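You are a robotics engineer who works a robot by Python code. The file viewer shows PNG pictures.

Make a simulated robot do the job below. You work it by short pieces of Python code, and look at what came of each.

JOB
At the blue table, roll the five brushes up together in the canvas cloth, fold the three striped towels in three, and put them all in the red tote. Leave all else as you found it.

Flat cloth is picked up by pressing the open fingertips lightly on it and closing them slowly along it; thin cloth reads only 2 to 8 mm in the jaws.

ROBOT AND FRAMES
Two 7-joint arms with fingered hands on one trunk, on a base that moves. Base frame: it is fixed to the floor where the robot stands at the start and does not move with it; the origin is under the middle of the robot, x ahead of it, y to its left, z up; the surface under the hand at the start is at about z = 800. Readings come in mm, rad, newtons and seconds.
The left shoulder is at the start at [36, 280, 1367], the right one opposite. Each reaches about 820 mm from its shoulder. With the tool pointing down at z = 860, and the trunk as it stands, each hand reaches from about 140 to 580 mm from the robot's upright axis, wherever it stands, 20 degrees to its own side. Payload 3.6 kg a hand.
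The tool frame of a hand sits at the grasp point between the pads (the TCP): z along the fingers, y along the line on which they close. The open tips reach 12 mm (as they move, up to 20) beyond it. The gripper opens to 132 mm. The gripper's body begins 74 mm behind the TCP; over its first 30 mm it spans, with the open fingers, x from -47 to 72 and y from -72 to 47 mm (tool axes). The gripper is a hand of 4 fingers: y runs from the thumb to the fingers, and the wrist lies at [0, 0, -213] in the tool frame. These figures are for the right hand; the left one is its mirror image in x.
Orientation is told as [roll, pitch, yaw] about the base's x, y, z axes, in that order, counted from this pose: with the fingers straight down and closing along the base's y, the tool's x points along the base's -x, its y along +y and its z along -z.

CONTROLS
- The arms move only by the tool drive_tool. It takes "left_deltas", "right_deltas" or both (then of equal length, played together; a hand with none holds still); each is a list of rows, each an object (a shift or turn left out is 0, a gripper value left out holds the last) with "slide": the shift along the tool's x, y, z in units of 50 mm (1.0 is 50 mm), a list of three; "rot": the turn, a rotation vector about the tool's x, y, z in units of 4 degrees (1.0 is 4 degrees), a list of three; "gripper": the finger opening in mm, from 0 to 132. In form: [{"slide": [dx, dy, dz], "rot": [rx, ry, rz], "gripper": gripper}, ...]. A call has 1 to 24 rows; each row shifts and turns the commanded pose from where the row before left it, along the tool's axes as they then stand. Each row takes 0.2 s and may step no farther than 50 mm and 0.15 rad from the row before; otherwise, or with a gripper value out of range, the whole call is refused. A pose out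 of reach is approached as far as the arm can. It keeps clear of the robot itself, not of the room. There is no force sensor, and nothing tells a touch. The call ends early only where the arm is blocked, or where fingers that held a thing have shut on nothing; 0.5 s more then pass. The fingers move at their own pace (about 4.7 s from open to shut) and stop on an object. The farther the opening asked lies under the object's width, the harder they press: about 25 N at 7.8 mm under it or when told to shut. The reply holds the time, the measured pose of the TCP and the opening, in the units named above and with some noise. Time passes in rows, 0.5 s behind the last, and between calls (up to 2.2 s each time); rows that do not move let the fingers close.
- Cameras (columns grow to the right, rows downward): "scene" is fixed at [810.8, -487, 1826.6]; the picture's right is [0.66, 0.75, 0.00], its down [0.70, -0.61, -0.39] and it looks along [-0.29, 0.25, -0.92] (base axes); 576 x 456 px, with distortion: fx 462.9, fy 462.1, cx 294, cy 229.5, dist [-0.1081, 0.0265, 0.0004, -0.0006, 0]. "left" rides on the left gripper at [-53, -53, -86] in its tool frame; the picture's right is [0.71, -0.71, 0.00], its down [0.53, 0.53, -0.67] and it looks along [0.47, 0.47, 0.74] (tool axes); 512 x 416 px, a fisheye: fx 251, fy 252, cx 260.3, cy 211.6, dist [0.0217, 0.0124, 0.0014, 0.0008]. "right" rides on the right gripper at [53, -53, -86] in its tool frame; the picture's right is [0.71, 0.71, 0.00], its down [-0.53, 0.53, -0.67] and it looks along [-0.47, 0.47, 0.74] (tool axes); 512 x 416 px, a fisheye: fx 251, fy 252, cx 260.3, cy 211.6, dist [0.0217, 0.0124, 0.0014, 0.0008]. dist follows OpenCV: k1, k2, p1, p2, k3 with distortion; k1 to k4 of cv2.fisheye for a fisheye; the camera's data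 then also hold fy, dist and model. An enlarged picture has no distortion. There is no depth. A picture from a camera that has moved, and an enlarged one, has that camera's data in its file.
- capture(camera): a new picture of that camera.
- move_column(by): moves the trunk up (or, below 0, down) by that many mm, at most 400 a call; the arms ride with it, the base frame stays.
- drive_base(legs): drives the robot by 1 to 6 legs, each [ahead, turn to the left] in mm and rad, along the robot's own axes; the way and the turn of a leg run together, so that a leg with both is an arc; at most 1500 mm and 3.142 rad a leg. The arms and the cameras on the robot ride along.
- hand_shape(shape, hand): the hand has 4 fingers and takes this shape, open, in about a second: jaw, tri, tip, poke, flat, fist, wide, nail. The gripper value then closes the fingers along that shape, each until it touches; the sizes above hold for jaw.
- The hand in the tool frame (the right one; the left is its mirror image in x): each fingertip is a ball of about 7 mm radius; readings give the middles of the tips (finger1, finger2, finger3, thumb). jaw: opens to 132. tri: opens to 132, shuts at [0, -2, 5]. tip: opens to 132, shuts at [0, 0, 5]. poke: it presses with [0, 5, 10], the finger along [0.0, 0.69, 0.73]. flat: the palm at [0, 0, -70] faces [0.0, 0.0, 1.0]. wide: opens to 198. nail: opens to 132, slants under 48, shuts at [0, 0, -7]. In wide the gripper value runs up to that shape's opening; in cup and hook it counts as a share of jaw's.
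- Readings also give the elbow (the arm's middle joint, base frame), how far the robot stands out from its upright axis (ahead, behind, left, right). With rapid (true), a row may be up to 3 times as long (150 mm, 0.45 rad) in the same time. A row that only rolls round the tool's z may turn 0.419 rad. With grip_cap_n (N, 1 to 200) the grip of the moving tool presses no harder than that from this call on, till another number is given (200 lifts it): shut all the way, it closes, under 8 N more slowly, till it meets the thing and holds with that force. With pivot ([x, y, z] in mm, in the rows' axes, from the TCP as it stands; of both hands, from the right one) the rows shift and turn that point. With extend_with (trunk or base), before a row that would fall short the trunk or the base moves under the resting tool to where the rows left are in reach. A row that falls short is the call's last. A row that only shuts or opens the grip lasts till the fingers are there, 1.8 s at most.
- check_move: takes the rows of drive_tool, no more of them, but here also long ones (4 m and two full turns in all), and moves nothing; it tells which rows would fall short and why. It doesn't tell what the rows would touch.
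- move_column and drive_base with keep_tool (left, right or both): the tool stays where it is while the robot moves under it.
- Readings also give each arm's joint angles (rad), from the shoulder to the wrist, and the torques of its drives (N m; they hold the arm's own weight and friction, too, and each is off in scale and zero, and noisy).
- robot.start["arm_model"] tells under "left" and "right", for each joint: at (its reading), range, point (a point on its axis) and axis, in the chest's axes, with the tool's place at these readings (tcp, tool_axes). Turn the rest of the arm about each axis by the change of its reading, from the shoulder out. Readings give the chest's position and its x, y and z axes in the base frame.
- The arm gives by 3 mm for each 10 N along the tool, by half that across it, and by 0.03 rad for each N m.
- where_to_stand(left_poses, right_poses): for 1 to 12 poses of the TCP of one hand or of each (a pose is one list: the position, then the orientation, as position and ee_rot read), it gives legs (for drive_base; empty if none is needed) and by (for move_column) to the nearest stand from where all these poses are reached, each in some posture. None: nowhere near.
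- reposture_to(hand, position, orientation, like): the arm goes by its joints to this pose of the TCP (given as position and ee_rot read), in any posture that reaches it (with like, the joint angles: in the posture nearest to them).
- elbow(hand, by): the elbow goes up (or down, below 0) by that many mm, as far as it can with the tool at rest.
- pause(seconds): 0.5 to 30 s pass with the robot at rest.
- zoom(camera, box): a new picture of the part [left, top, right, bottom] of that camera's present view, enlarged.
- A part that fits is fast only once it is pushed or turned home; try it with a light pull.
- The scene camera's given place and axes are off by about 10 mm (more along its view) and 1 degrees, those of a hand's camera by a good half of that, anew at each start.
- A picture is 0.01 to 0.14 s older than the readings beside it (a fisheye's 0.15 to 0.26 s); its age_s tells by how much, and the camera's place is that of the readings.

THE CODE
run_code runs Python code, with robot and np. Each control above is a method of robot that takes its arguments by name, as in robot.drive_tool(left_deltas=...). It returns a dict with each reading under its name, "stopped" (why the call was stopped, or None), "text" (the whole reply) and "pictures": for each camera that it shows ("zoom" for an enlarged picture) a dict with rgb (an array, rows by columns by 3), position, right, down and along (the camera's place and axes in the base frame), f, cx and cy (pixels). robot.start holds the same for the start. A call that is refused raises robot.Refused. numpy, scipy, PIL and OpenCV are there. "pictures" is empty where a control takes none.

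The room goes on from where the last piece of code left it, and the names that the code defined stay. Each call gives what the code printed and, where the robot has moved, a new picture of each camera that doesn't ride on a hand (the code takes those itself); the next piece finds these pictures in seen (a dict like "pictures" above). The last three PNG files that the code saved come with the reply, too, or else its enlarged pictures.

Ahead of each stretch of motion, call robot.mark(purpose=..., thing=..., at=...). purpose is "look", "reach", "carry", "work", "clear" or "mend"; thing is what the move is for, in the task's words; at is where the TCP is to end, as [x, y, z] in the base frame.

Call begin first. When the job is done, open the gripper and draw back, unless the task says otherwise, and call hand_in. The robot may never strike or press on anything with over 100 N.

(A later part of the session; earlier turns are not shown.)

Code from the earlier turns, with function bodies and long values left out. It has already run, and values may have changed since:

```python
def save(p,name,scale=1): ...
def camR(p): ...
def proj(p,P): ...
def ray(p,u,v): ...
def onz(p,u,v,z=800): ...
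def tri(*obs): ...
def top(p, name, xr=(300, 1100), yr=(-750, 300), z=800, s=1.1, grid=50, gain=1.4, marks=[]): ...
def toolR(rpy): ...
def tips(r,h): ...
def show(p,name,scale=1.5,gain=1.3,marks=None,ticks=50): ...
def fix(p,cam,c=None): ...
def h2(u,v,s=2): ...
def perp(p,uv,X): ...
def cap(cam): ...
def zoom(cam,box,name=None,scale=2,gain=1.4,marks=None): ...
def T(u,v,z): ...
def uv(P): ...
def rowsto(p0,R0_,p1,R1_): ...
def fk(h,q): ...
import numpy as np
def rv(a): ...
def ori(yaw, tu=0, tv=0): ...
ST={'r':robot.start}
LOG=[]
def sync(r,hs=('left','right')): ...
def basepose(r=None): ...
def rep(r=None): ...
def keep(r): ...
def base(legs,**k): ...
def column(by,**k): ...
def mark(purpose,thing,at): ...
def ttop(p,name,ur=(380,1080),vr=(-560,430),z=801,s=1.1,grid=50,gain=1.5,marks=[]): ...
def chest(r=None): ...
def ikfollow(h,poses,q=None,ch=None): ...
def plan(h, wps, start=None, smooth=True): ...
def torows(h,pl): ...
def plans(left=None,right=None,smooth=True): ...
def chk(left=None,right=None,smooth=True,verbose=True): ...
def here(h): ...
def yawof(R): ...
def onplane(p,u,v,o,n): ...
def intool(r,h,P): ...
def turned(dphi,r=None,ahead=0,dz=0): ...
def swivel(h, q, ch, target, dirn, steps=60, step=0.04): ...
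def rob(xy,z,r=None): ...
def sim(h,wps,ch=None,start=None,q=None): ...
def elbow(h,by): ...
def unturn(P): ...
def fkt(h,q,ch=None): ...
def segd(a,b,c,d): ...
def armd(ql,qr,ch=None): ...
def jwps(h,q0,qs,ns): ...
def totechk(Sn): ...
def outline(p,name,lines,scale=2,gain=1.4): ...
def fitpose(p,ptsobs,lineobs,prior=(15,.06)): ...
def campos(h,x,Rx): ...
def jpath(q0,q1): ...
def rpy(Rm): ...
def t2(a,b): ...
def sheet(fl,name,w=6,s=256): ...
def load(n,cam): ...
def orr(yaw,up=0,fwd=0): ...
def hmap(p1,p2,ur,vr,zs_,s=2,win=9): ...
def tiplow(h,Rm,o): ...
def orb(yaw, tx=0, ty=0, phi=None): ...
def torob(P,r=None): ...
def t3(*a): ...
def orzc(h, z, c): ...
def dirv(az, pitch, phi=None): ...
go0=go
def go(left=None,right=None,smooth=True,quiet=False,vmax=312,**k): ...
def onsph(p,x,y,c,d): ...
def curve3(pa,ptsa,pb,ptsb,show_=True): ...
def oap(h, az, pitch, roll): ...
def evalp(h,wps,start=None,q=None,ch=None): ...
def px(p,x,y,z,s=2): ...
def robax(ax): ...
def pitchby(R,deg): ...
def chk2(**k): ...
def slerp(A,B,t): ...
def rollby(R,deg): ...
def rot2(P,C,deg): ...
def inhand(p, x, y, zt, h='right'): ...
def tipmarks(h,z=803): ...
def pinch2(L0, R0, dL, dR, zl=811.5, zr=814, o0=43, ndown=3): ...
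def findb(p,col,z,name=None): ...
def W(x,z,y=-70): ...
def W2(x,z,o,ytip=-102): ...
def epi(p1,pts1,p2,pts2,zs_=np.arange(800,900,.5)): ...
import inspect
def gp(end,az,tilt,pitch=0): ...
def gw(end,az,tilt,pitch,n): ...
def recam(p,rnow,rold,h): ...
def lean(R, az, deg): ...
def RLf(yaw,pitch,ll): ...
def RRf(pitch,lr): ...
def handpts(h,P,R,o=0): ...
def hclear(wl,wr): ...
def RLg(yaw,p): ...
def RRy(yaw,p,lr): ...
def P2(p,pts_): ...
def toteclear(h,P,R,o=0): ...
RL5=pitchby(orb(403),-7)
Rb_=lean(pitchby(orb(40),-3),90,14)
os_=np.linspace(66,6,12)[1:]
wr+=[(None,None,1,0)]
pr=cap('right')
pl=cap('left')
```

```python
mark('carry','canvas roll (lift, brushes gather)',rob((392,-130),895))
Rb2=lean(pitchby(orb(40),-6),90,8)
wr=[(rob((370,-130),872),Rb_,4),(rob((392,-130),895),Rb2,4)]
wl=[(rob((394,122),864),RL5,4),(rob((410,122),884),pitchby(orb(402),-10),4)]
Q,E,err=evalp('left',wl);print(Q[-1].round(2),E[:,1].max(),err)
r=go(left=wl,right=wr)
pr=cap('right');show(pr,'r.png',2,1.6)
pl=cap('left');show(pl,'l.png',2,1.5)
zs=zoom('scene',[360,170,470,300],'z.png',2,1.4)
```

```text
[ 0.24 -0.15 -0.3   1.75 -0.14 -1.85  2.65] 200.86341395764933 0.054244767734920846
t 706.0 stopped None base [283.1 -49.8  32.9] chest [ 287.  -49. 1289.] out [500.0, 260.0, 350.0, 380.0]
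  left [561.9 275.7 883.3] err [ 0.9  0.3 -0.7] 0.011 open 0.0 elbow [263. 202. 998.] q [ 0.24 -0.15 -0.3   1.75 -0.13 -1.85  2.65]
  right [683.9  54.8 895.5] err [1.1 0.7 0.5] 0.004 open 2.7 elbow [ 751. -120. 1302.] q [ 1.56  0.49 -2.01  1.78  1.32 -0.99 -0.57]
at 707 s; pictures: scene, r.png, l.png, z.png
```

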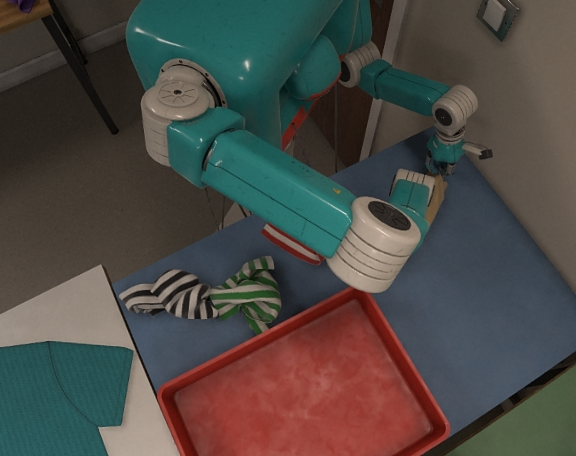

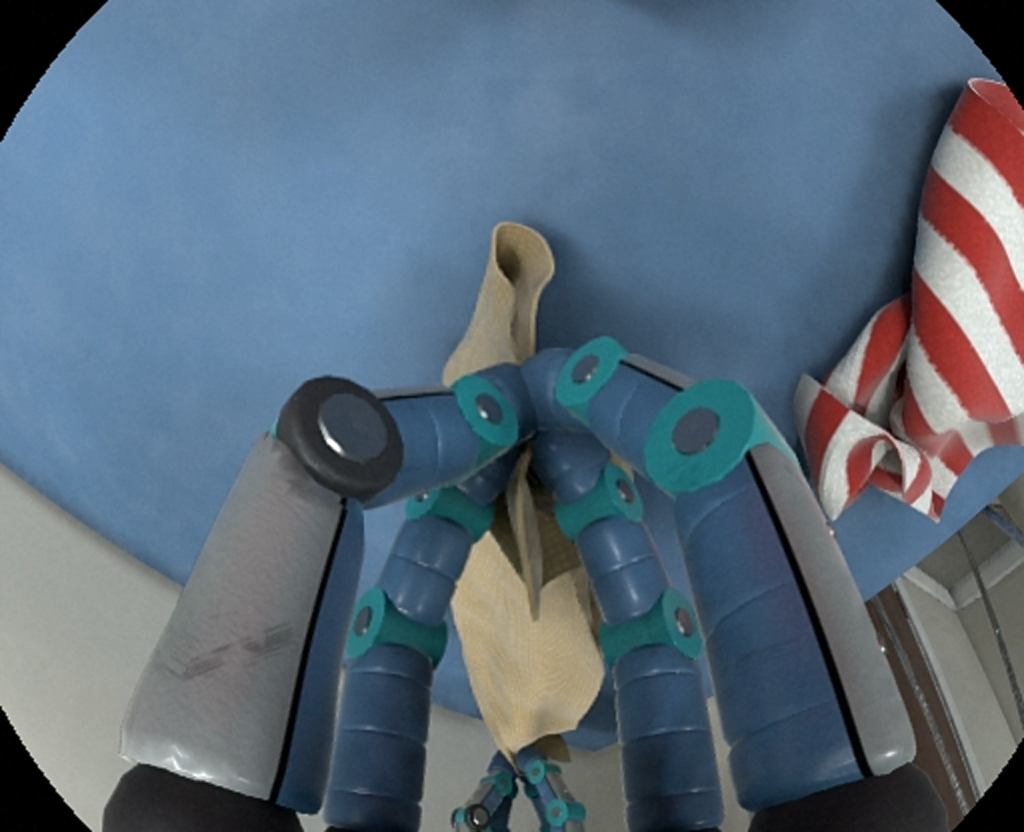

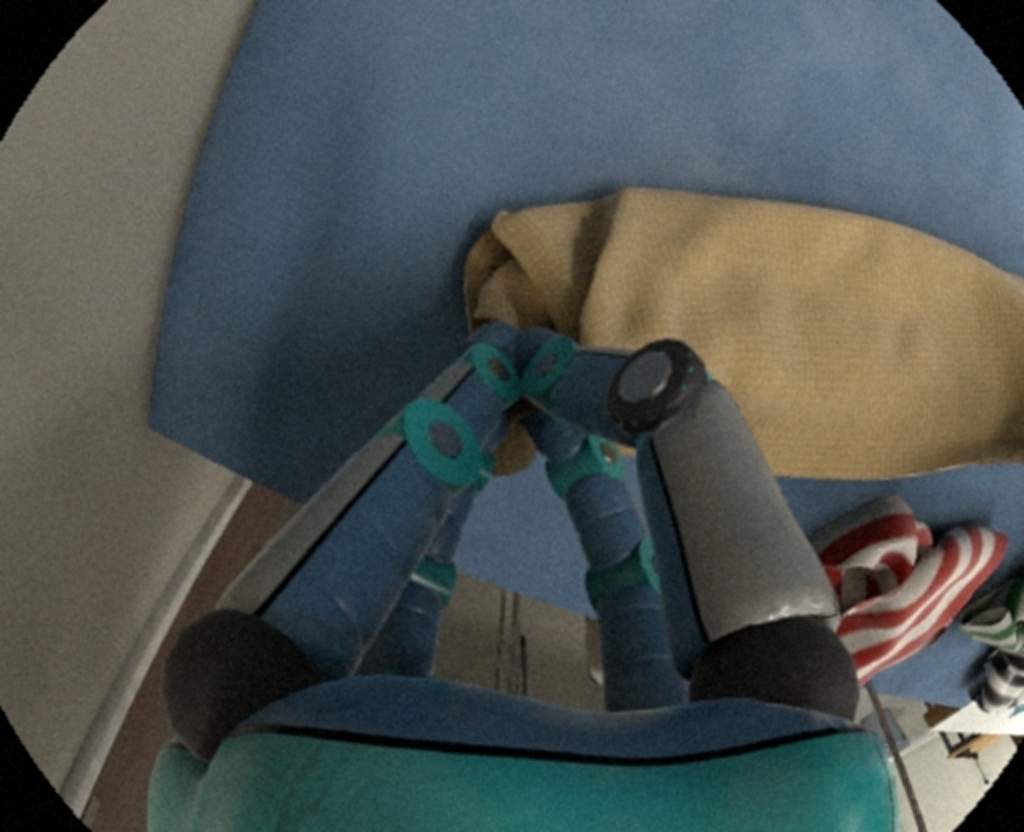

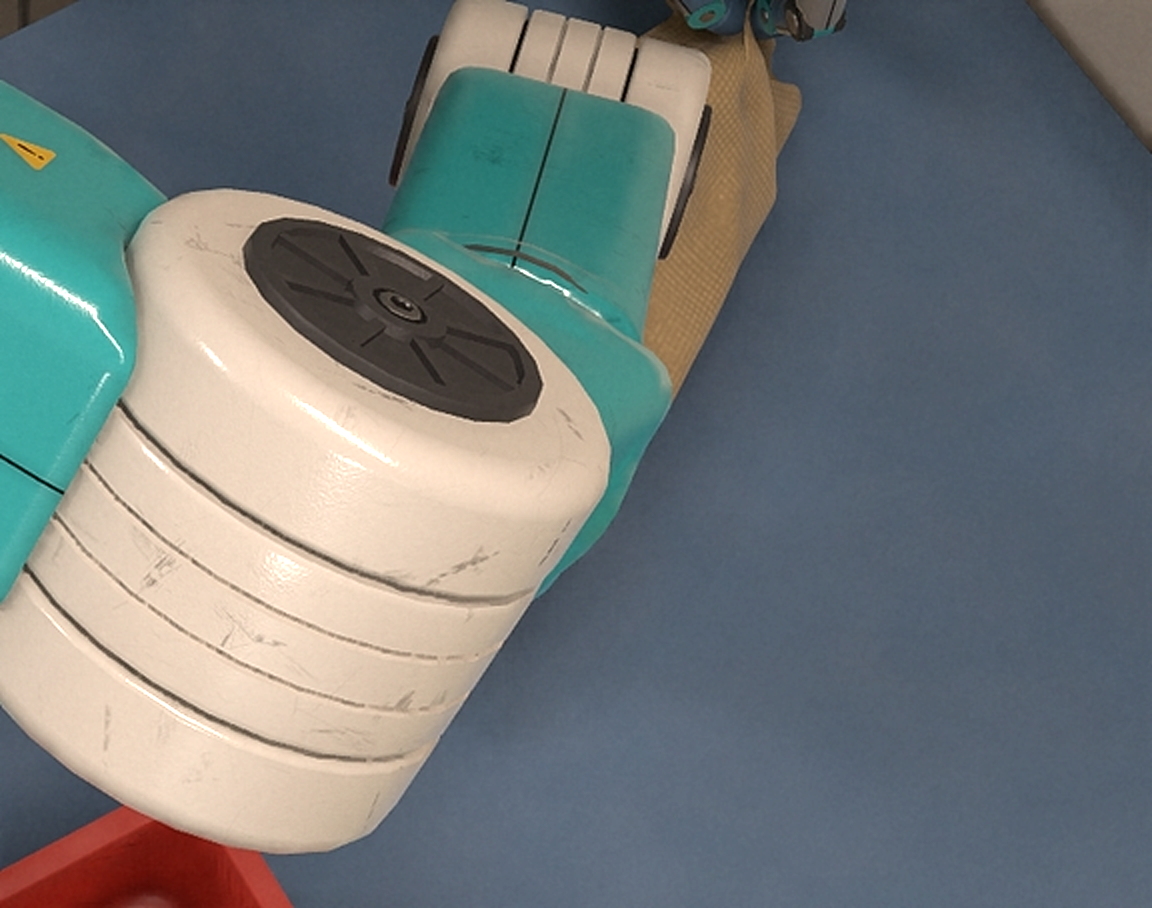

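```python
prev=None
for l in LOG:
    b_=l['robot x, y, heading'];p_=uv(np.array([b_[0],b_[1],0]));cur=(round(p_[0],1),round(p_[1],1),round(np.degrees(b_[2])+12.4,1))
    if prev is None or abs(cur[0]-prev[0])+abs(cur[1]-prev[1])+abs(cur[2]-prev[2])>1: print(round(l['time']),cur,l['stopped'],l['stands out'],l['text'][:160].replace('\n',' | '))
    prev=cur
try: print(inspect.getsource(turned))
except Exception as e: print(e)
print(ST['r']['trunk travel left (down, up)'])
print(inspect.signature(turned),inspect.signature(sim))
```

```text
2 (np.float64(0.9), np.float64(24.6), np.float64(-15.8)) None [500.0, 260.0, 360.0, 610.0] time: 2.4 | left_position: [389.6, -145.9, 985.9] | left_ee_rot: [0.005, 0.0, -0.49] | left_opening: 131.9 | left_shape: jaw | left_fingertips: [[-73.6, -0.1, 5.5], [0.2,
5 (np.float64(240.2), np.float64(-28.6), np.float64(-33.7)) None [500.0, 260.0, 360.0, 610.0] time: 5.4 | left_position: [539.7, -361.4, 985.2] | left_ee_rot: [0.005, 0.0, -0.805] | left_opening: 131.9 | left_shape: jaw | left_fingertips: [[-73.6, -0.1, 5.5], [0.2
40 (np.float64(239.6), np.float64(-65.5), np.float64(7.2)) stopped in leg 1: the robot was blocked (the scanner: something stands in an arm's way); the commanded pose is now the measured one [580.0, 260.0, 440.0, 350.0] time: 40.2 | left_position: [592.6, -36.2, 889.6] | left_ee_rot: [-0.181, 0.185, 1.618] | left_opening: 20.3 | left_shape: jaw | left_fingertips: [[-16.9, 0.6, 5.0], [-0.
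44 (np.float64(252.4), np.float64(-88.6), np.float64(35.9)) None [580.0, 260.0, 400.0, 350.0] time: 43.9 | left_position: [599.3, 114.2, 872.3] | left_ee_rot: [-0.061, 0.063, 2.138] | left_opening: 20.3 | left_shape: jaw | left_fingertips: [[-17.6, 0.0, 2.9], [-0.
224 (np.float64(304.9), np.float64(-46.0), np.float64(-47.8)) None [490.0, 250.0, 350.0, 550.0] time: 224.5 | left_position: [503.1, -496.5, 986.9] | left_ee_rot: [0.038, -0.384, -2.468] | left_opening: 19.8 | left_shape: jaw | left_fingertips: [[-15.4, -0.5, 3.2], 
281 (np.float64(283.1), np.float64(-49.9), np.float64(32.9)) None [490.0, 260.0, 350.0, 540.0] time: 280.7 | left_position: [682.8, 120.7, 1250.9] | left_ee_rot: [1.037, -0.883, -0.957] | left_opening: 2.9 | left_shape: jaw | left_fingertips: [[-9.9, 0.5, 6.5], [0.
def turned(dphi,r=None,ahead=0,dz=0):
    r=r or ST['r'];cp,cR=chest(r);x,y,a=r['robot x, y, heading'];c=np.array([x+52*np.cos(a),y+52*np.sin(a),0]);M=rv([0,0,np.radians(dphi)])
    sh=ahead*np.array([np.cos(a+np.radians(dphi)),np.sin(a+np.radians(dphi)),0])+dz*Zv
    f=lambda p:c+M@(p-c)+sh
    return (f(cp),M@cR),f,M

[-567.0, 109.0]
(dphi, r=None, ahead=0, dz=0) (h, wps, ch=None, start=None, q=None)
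at 707 s; pictures: none, as the robot has not moved
```

```python
RLc=pitchby(orb(398),-26);RRc=pitchby(orb(42),-26)
wl=[(rob((425,122),935),pitchby(orb(400),-18),4),(rob((455,120),992),RLc,5)]
wr=[(rob((412,-130),946),pitchby(Rb2,-10),4),(rob((455,-131),1002),RRc,5)]
for h,w in (('left',wl),('right',wr)):
    Q,E,err=evalp(h,w);print(h,Q[-1].round(2),E[:,1].max(),Q[:,5].min(),err)
print(chk2(left=wl,right=wr))
mark('carry','canvas roll to the tote',(885,-380,890))
r=go(left=wl,right=wr)
pr=cap('right');show(pr,'r.png',2,1.6)
pl=cap('left');show(pl,'l.png',2,1.5)
zs=zoom('scene',[370,140,500,290],'z.png',2,1.4)
```

```text
left [ 0.37 -0.12 -0.34  1.95 -0.18 -1.9   2.6 ] 225.18280160204316 -1.8987302299313316 0.0006628847767571096
right [ 1.74  0.69 -1.99  2.02  0.99 -0.98 -0.36] -120.39431976529875 -1.049677048944512 0.0009573820736088795
['every row is in reach']
t 709.9 stopped None base [283.1 -49.8  32.9] chest [ 287.  -49. 1290.] out [500.0, 260.0, 350.0, 420.0]
  left [601.  298.8 991.6] err [ 1.1  0.6 -0.4] 0.008 open 0.0 elbow [ 291.  227. 1012.] q [ 0.37 -0.11 -0.34  1.95 -0.17 -1.9   2.62]
  right [ 738.6   87.8 1002.4] err [2.3 0.4 0.4] 0.003 open 2.7 elbow [ 762. -163. 1378.] q [ 1.74  0.7  -1.99  2.02  1.   -0.98 -0.36]
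at 711 s; pictures: scene, r.png, l.png, z.png
```

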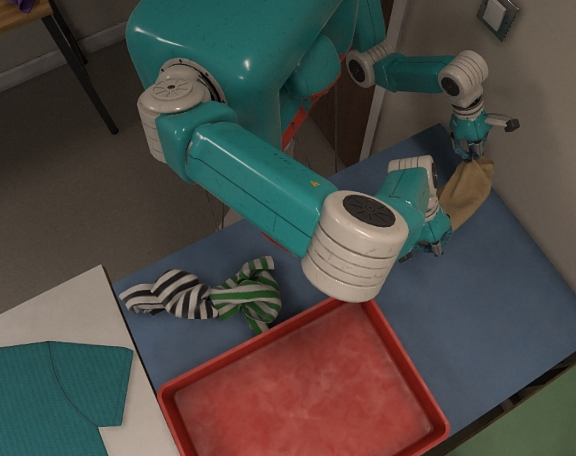

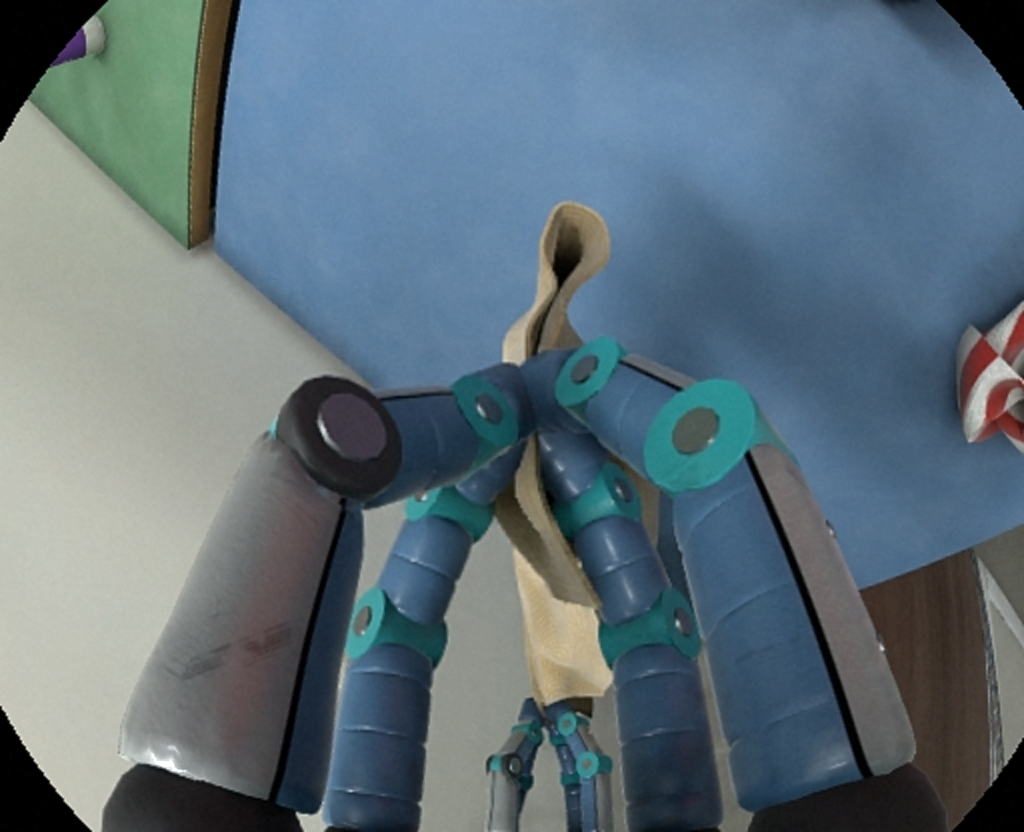

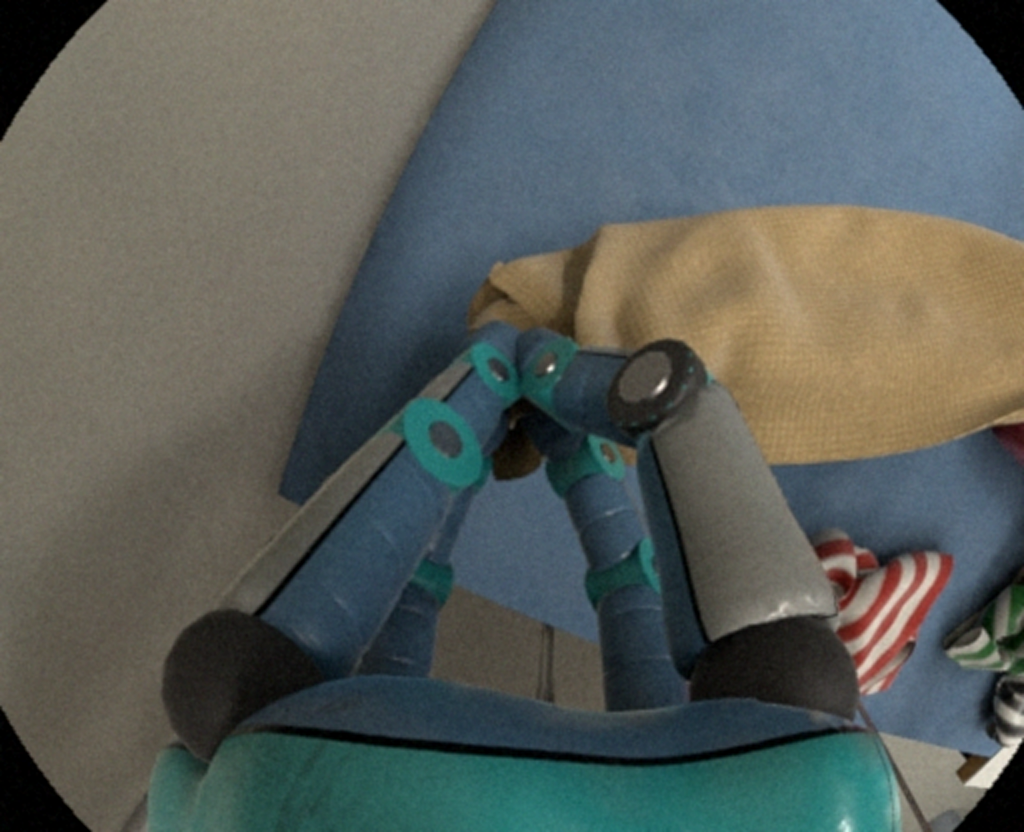

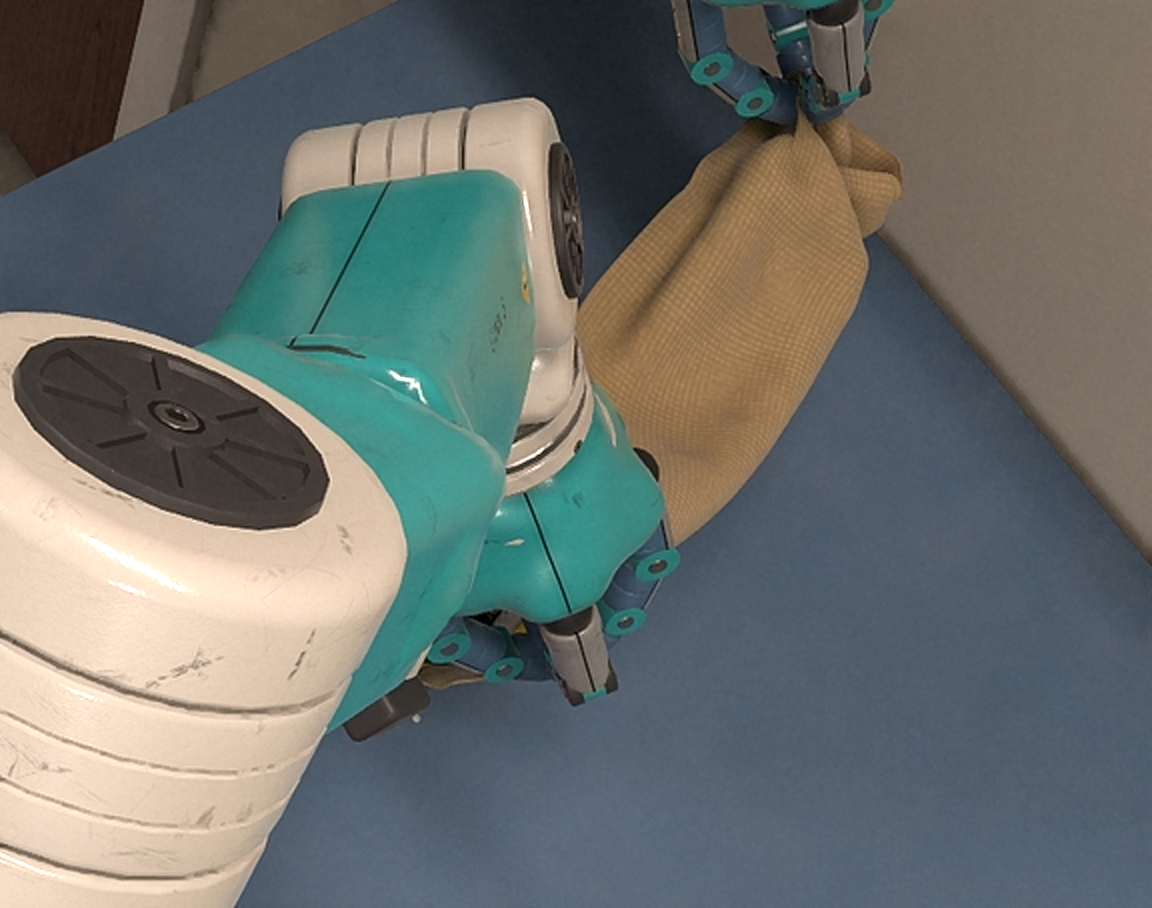

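```python
r=base([[20,-47]])
pr=cap('right');show(pr,'r.png',2,1.5)
pl=cap('left');show(pl,'l.png',2,1.5)
ps=cap('scene');show(ps,'s.png',2,1.2)
print(basepose(),torob(ST['r']['left_position']).round(),torob(ST['r']['right_position']).round())
```

```text
t 717.3 stopped None base [310.1  -9.7 -14.2] chest [ 310.   -9. 1290.] out [500.0, 260.0, 350.0, 430.0]
  left [778.5  -2.3 991.2] err [0. 0. 0.] 0.000 open 0.0 elbow [ 523.  184. 1012.] q [ 0.39 -0.08 -0.36  1.95 -0.13 -1.91  2.65]
  right [ 717.9 -246.4 1002.1] err [0. 0. 0.] 0.000 open 2.3 elbow [ 550. -435. 1378.] q [ 1.74  0.7  -1.99  2.02  1.   -0.98 -0.36]
(np.float64(310.1243797203312), np.float64(-9.732373969377559), np.float64(-14.1852416940702)) [452. 122. 991.] [ 453. -130. 1002.]
at 719 s; pictures: scene, r.png, l.png, s.png
```

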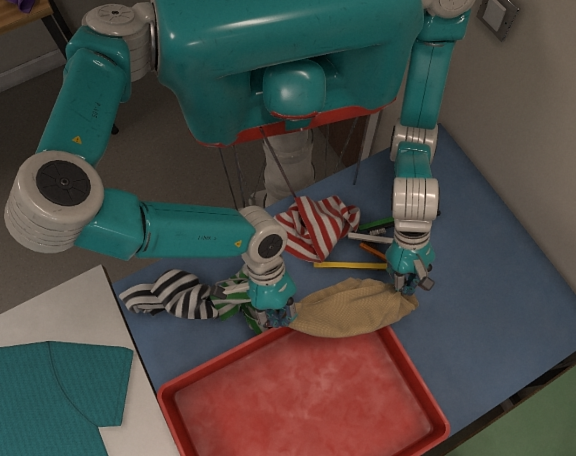

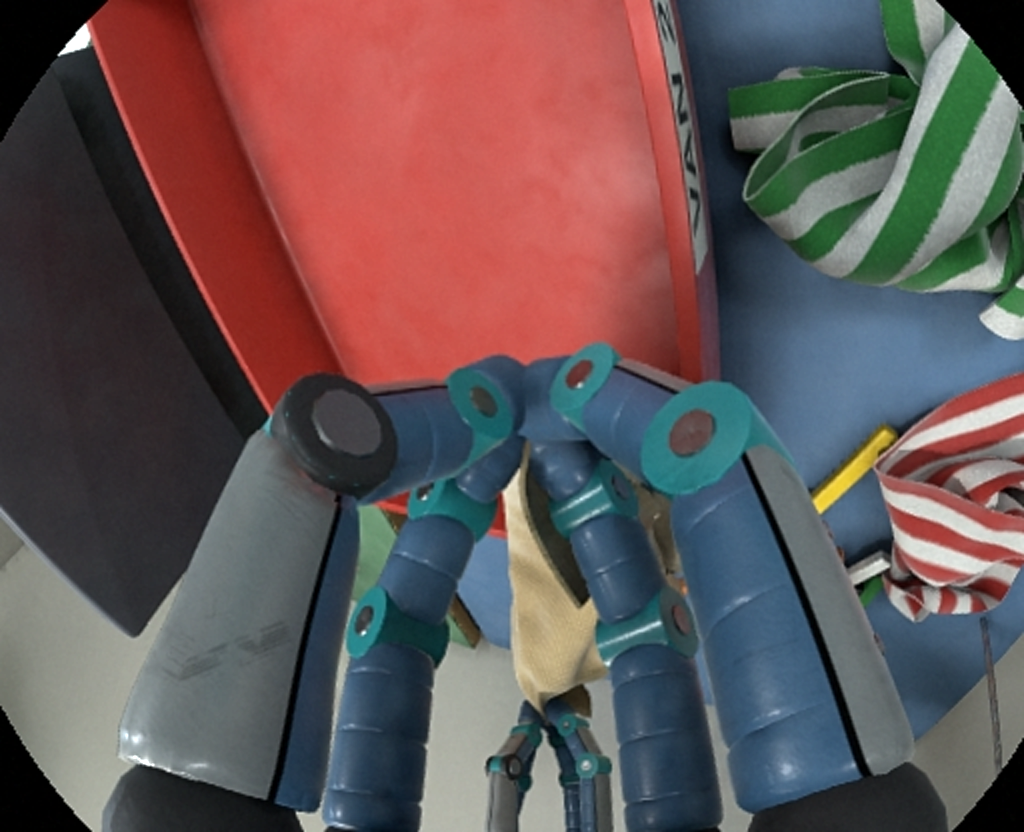

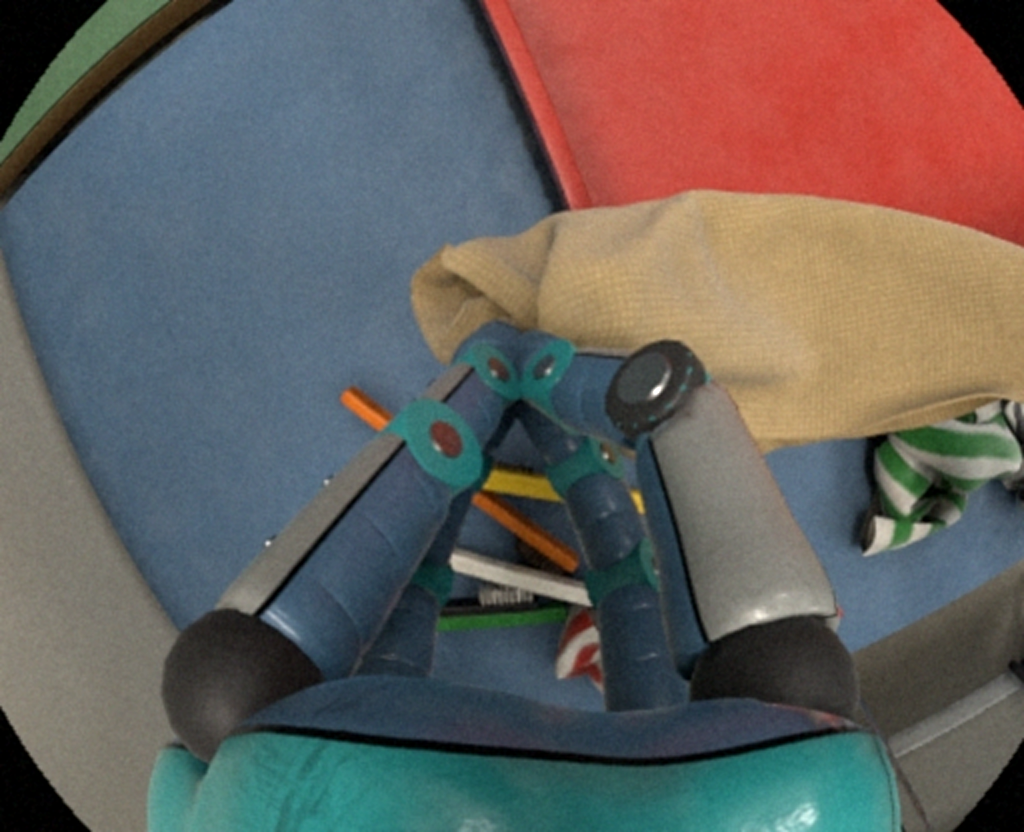

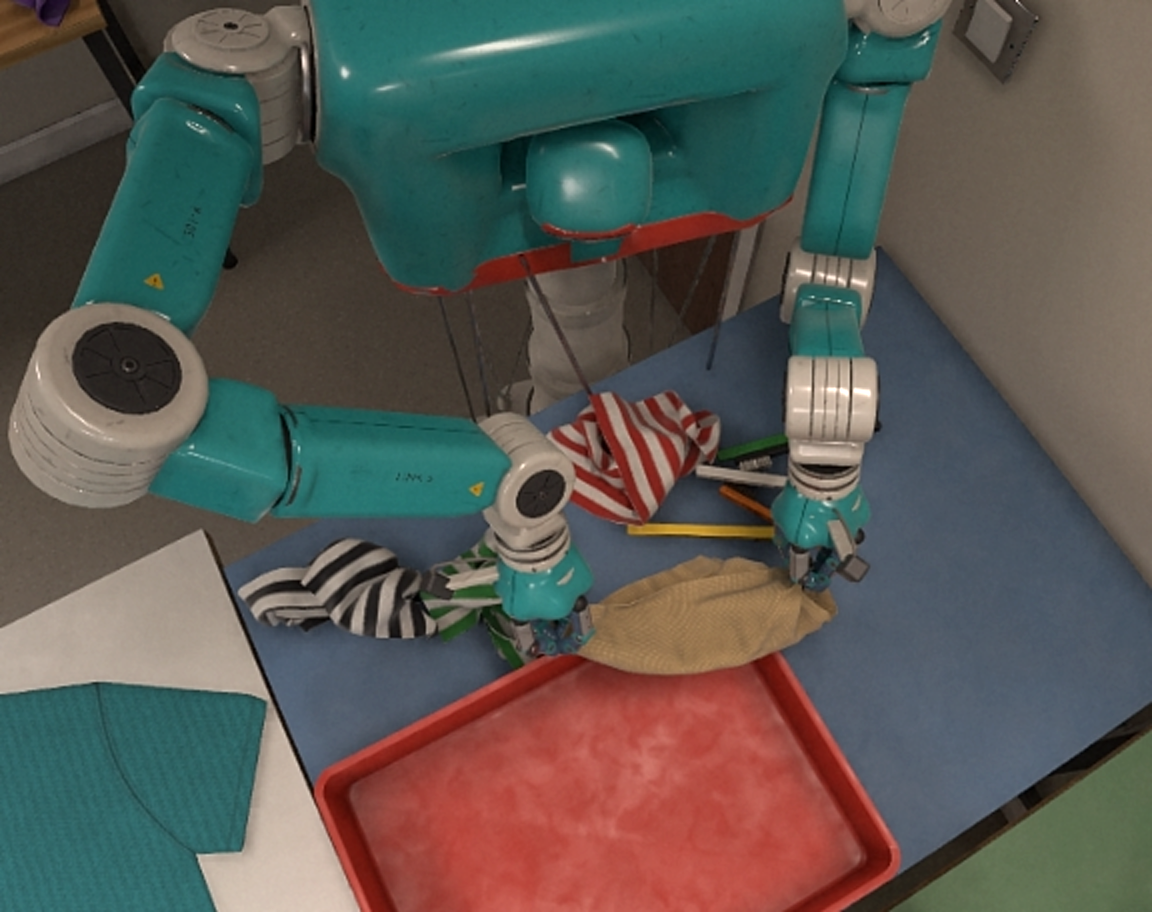

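```python
zs=zoom('scene',[270,180,440,345],'z.png',2,1.4)
zl=zoom('left',[150,100,400,350],'l.png',2,1.7)
zr=zoom('right',[190,170,420,400],'r.png',2,1.5)
```

```text
at 722 s; pictures: z.png, l.png, r.png
```

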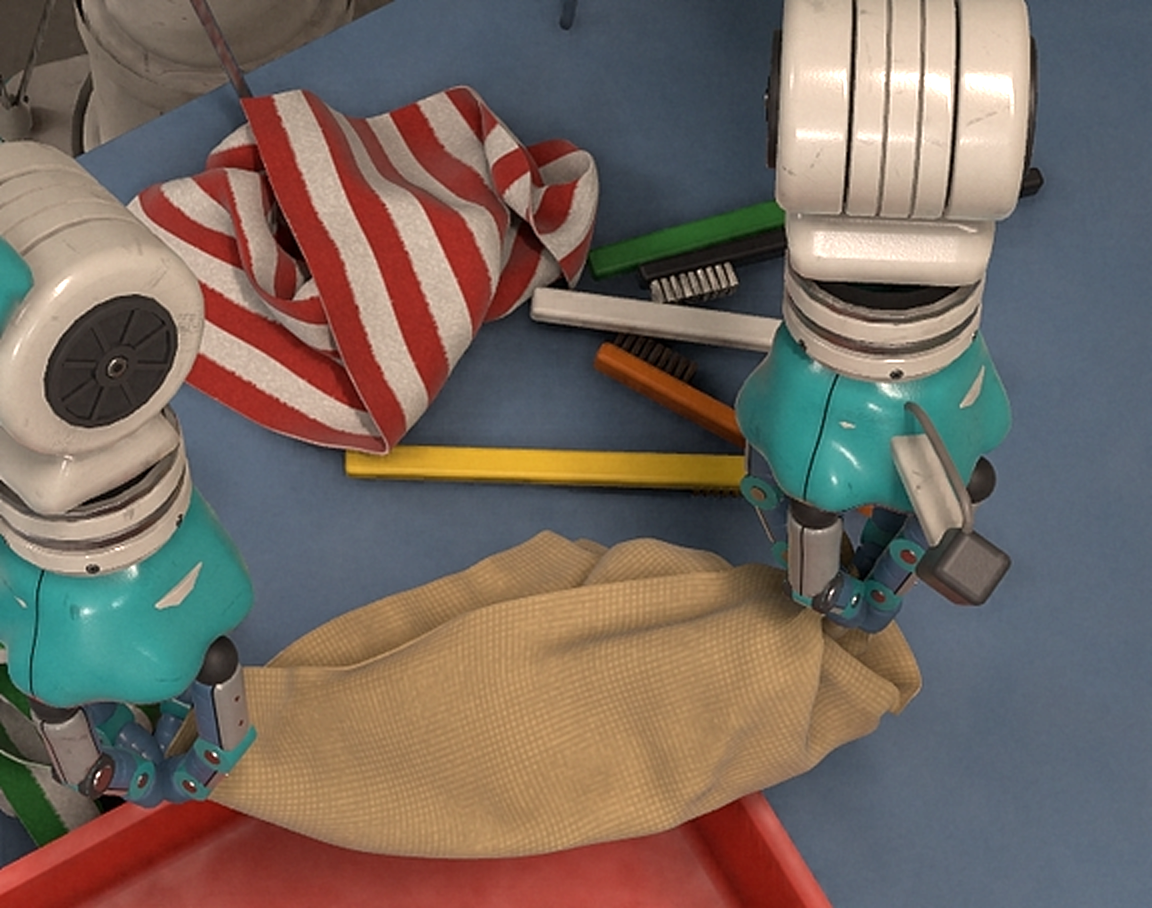

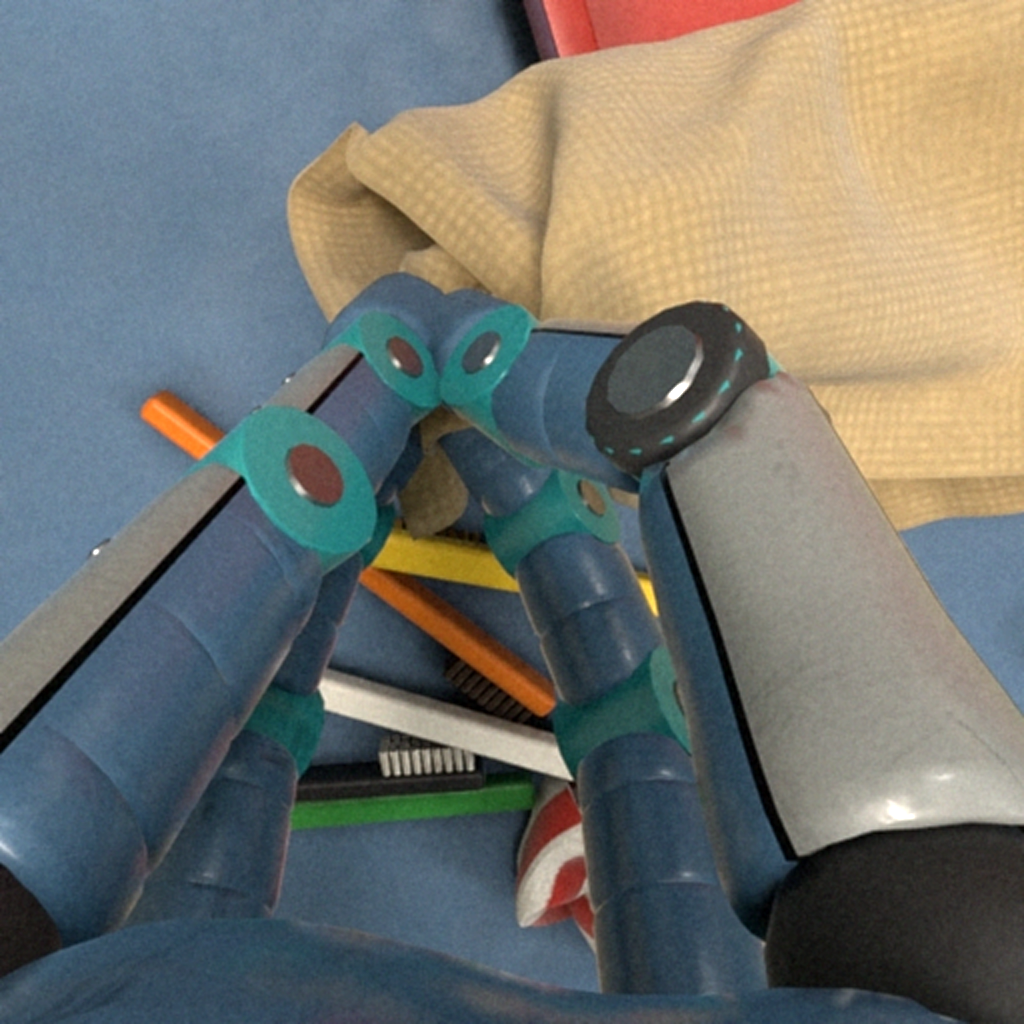

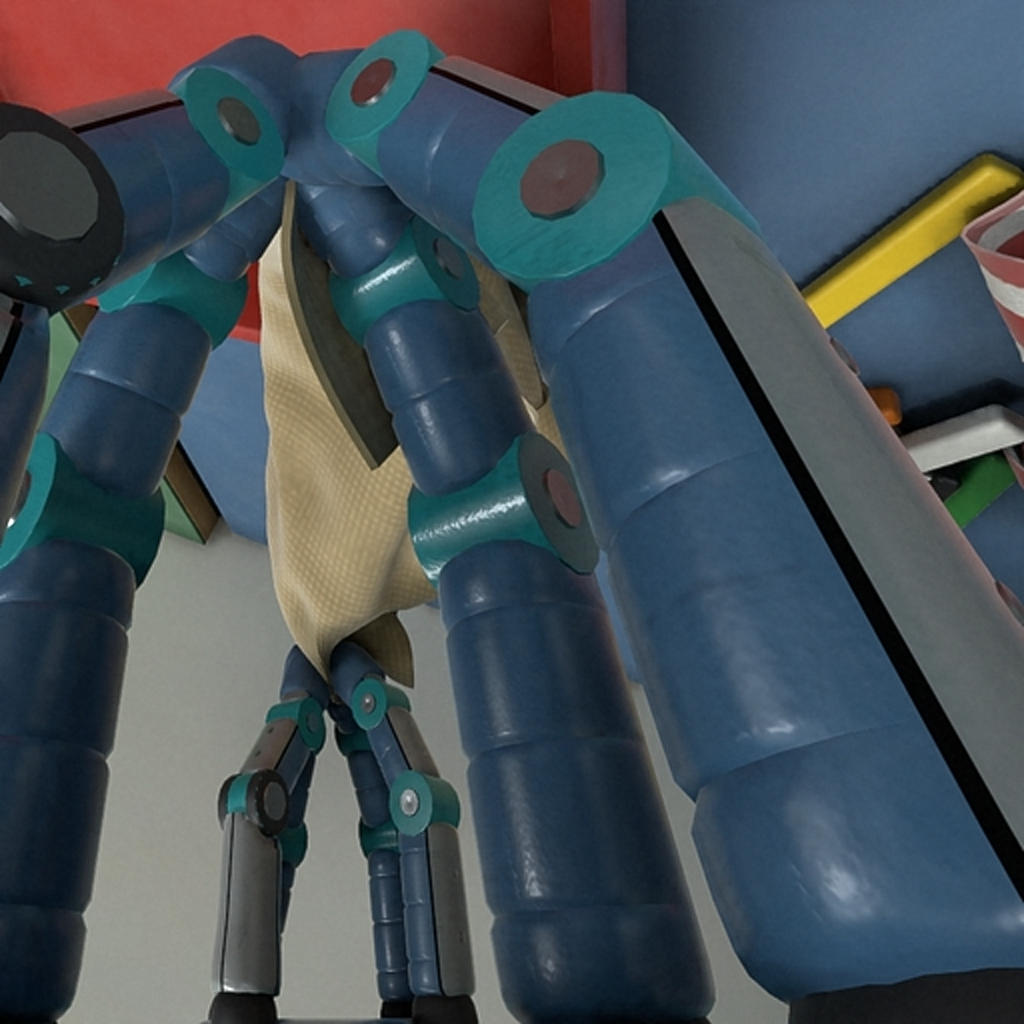

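```python
def Q2(p,pts_): return [tuple(uv(px(p,x,y,z)).round()[:2].astype(int).tolist()) for x,y,z in pts_]
print('green',Q2(zs,[(595,260,812),(778,212,812)]),Q2(zl,[(530,795,812),(295,815,812)]))
print('black',Q2(zs,[(642,272,815),(1040,180,815)]))
print('white',Q2(zs,[(535,300,824),(778,330,820)]),Q2(zl,[(570,755,824),(325,688,818)]))
print('orange',Q2(zs,[(602,352,815),(745,425,815)]),Q2(zl,[(150,403,815),(552,697,815)]))
print('yellow',Q2(zs,[(348,460,812),(742,468,822)]))
print('red towel',Q2(zs,[(388,452,825),(598,190,812),(570,290,805),(245,98,830),(470,88,812),(130,205,810)]))
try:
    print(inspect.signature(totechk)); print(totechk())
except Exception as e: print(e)
```

```text
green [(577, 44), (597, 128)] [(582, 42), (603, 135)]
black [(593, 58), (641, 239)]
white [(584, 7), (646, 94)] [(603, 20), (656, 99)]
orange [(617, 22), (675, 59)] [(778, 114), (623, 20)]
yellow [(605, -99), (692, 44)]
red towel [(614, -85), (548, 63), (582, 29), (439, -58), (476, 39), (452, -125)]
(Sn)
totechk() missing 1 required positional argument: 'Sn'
at 722 s; pictures: none, as the robot has not moved
```

```python
ps=cap('scene'); pl=cap('left'); pr=cap('right')
show(ps,'s.png',2); show(pl,'l.png',2); show(pr,'r.png',2)
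print(here('left')); print(here('right')); print(basepose())
print(ST['r']['text'][:2500])
```

```text
[778.549  -2.271 991.2  ]
[ 717.856 -246.399 1002.1  ]
(np.float64(310.1243797203312), np.float64(-9.732373969377559), np.float64(-14.1852416940702))
time: 717.3
left_position: [759.9, -169.4, 991.2]
left_ee_rot: [-0.295, -0.346, 0.251]
left_opening: 0.0
left_shape: jaw
left_fingertips: [[-5.2, 0.1, 9.1], [0.6, 6.6, 6.3], [10.4, -0.1, 6.4], [0.0, -4.6, 5.0]]
left_joint angles: [0.387, -0.077, -0.36, 1.951, -0.127, -1.906, 2.651]
left_joint torques: [8.6, -2.62, 1.05, 3.56, -0.16, 0.24, 0.04]
left_elbow: [550.0, 67.9, 1011.9]
right_position: [648.2, -394.8, 1002.1]
right_ee_rot: [-0.314, -0.334, 0.323]
right_opening: 2.3
right_shape: jaw
right_fingertips: [[4.3, 0.1, 3.7], [-0.2, 6.4, 5.0], [-5.9, 0.7, 4.1], [0.0, -4.3, 4.2]]
right_joint angles: [1.74, 0.696, -1.99, 2.018, 0.995, -0.977, -0.365]
right_joint torques: [12.54, 2.36, 5.11, -1.16, -0.32, -0.08, 0.13]
right_elbow: [444.0, -542.8, 1378.0]
trunk travel left (down, up): [-567.0, 109.0]
robot x, y, heading: [300.8, -76.1, -0.464]
stands out: [500.0, 260.0, 350.0, 430.0]
chest position: [301.1, -75.7, 1289.6]
chest axes: [[0.8968, -0.4425, -0.0032], [0.4425, 0.8968, 0.0], [0.0029, -0.0014, 1.0]]
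at 725 s; pictures: s.png, l.png, r.png
```

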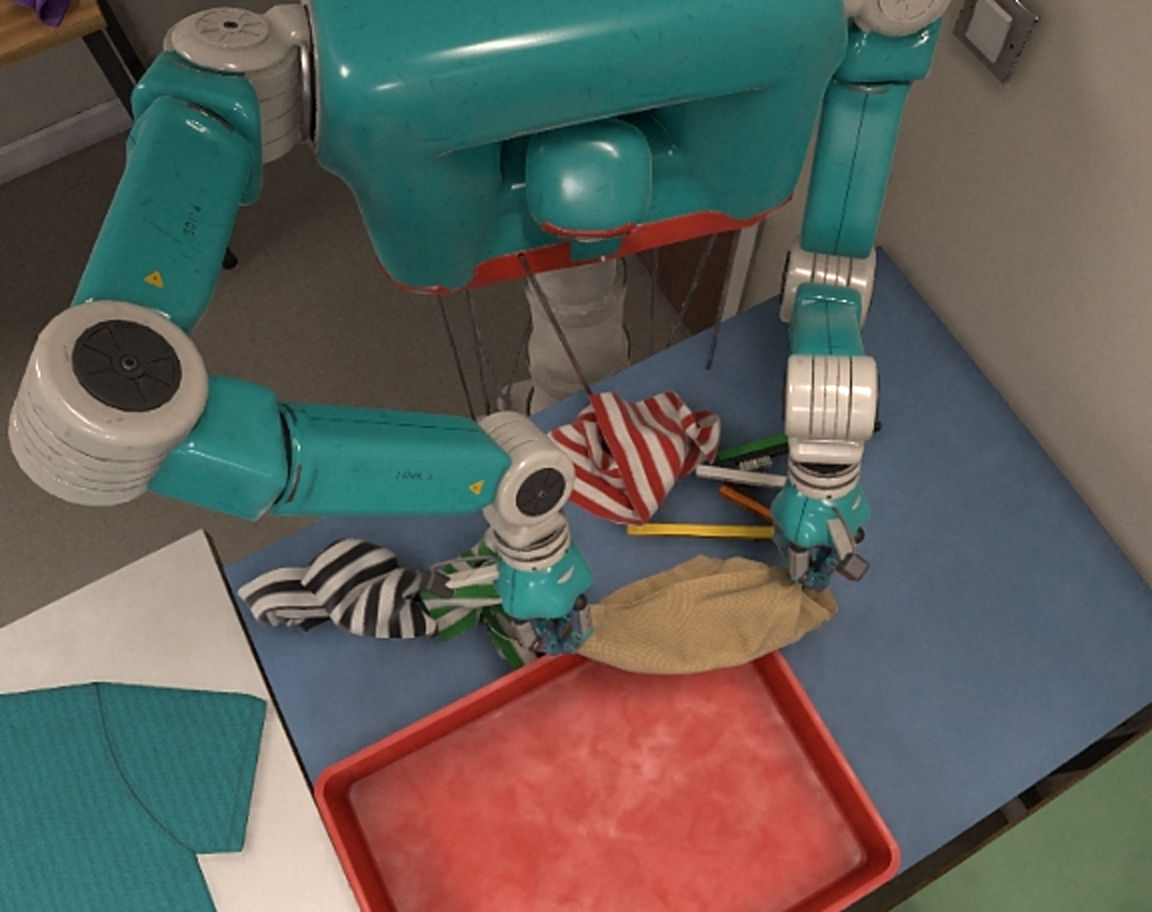

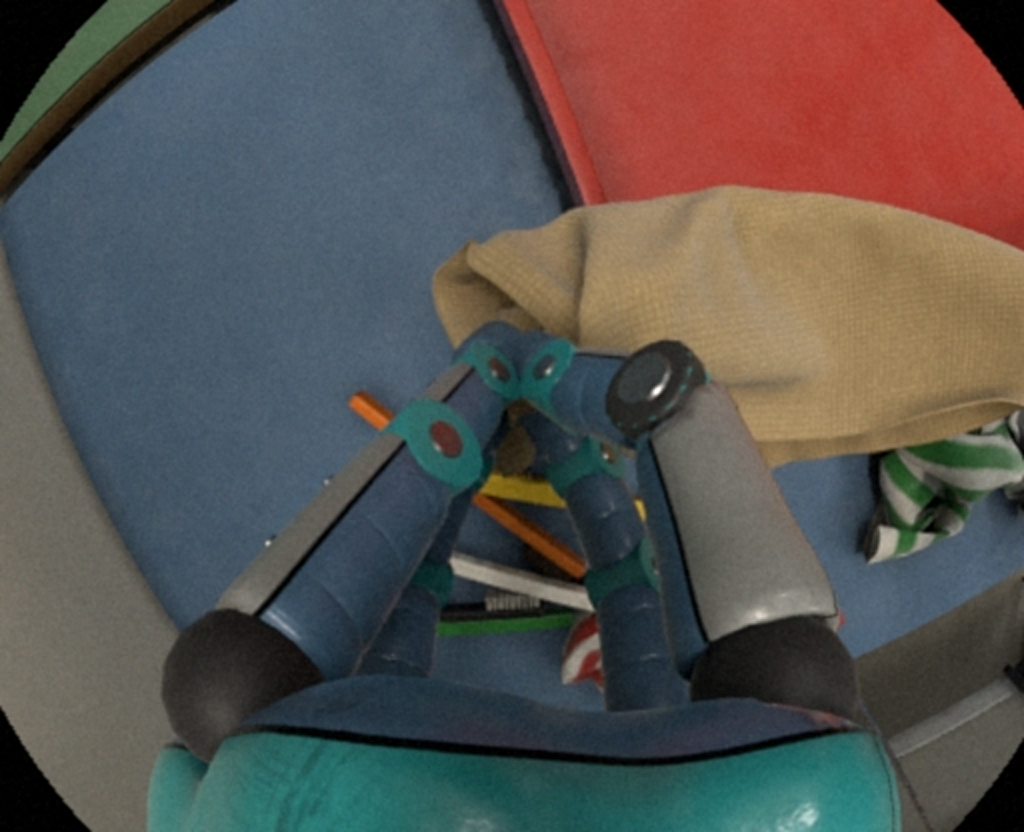

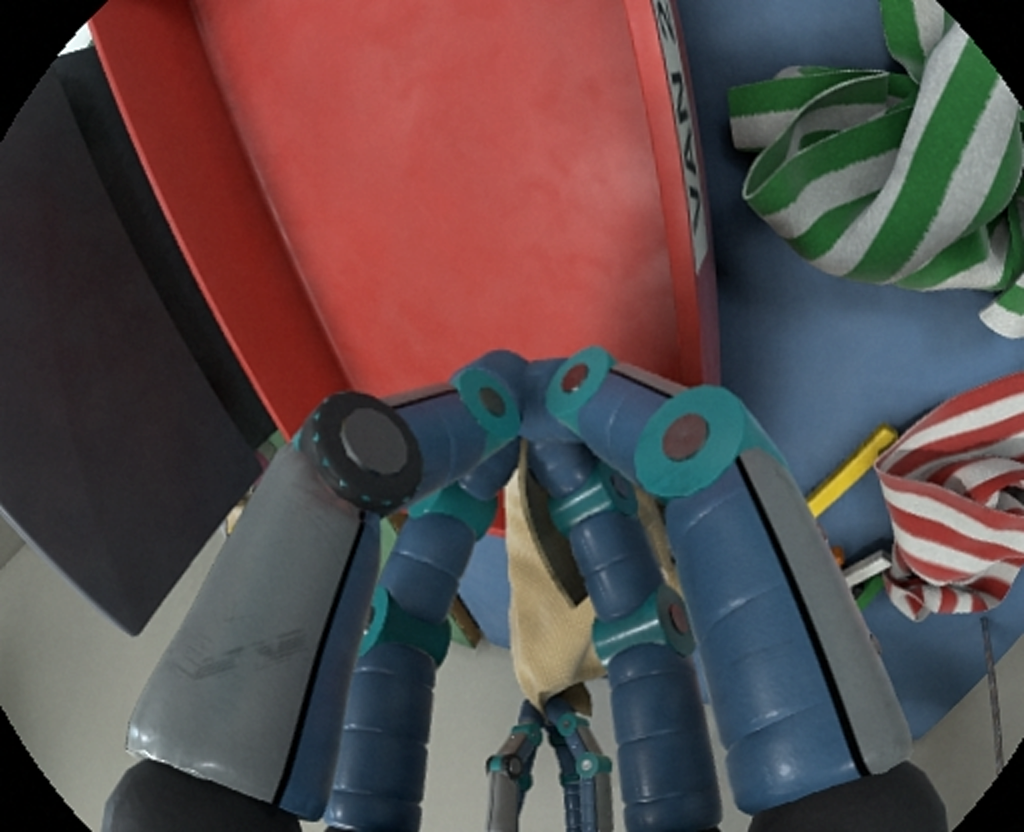

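```python
z1=zoom('scene',[270,250,440,370],'z1.png',2)
z2=zoom('right',[220,280,340,400],'z2.png',2)
z3=zoom('left',[190,80,330,260],'z3.png',2)
import inspect
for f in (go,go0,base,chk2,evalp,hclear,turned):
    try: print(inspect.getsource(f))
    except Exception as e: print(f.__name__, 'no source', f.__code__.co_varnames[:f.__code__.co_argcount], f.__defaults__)
```

```text
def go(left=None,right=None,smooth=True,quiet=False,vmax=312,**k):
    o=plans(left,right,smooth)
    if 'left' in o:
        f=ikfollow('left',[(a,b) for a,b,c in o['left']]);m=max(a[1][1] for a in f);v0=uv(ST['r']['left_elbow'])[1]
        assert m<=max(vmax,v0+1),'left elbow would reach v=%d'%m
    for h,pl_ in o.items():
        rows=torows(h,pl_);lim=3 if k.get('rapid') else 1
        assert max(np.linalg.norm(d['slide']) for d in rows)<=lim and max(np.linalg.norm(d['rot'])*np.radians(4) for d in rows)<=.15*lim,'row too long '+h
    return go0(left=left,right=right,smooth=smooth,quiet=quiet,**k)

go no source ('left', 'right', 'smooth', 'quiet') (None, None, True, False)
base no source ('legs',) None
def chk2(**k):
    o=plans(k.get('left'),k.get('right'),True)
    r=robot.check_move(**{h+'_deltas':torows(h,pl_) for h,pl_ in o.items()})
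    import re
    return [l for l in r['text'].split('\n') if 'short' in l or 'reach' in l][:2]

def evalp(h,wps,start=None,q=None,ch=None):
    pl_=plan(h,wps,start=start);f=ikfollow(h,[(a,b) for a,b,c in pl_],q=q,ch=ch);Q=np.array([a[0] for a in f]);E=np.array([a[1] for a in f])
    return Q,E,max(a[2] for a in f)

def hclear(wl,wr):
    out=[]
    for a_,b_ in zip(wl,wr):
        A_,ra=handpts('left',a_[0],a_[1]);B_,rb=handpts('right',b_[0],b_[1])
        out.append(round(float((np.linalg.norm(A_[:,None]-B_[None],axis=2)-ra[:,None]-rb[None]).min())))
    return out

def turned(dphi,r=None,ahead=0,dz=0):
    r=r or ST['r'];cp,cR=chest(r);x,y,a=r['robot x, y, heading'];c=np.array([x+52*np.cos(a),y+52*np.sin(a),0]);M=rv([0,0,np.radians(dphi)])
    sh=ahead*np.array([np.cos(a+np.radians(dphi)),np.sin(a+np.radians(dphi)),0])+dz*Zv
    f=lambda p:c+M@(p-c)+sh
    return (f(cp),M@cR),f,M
at 728 s; pictures: z1.png, z2.png, z3.png
```

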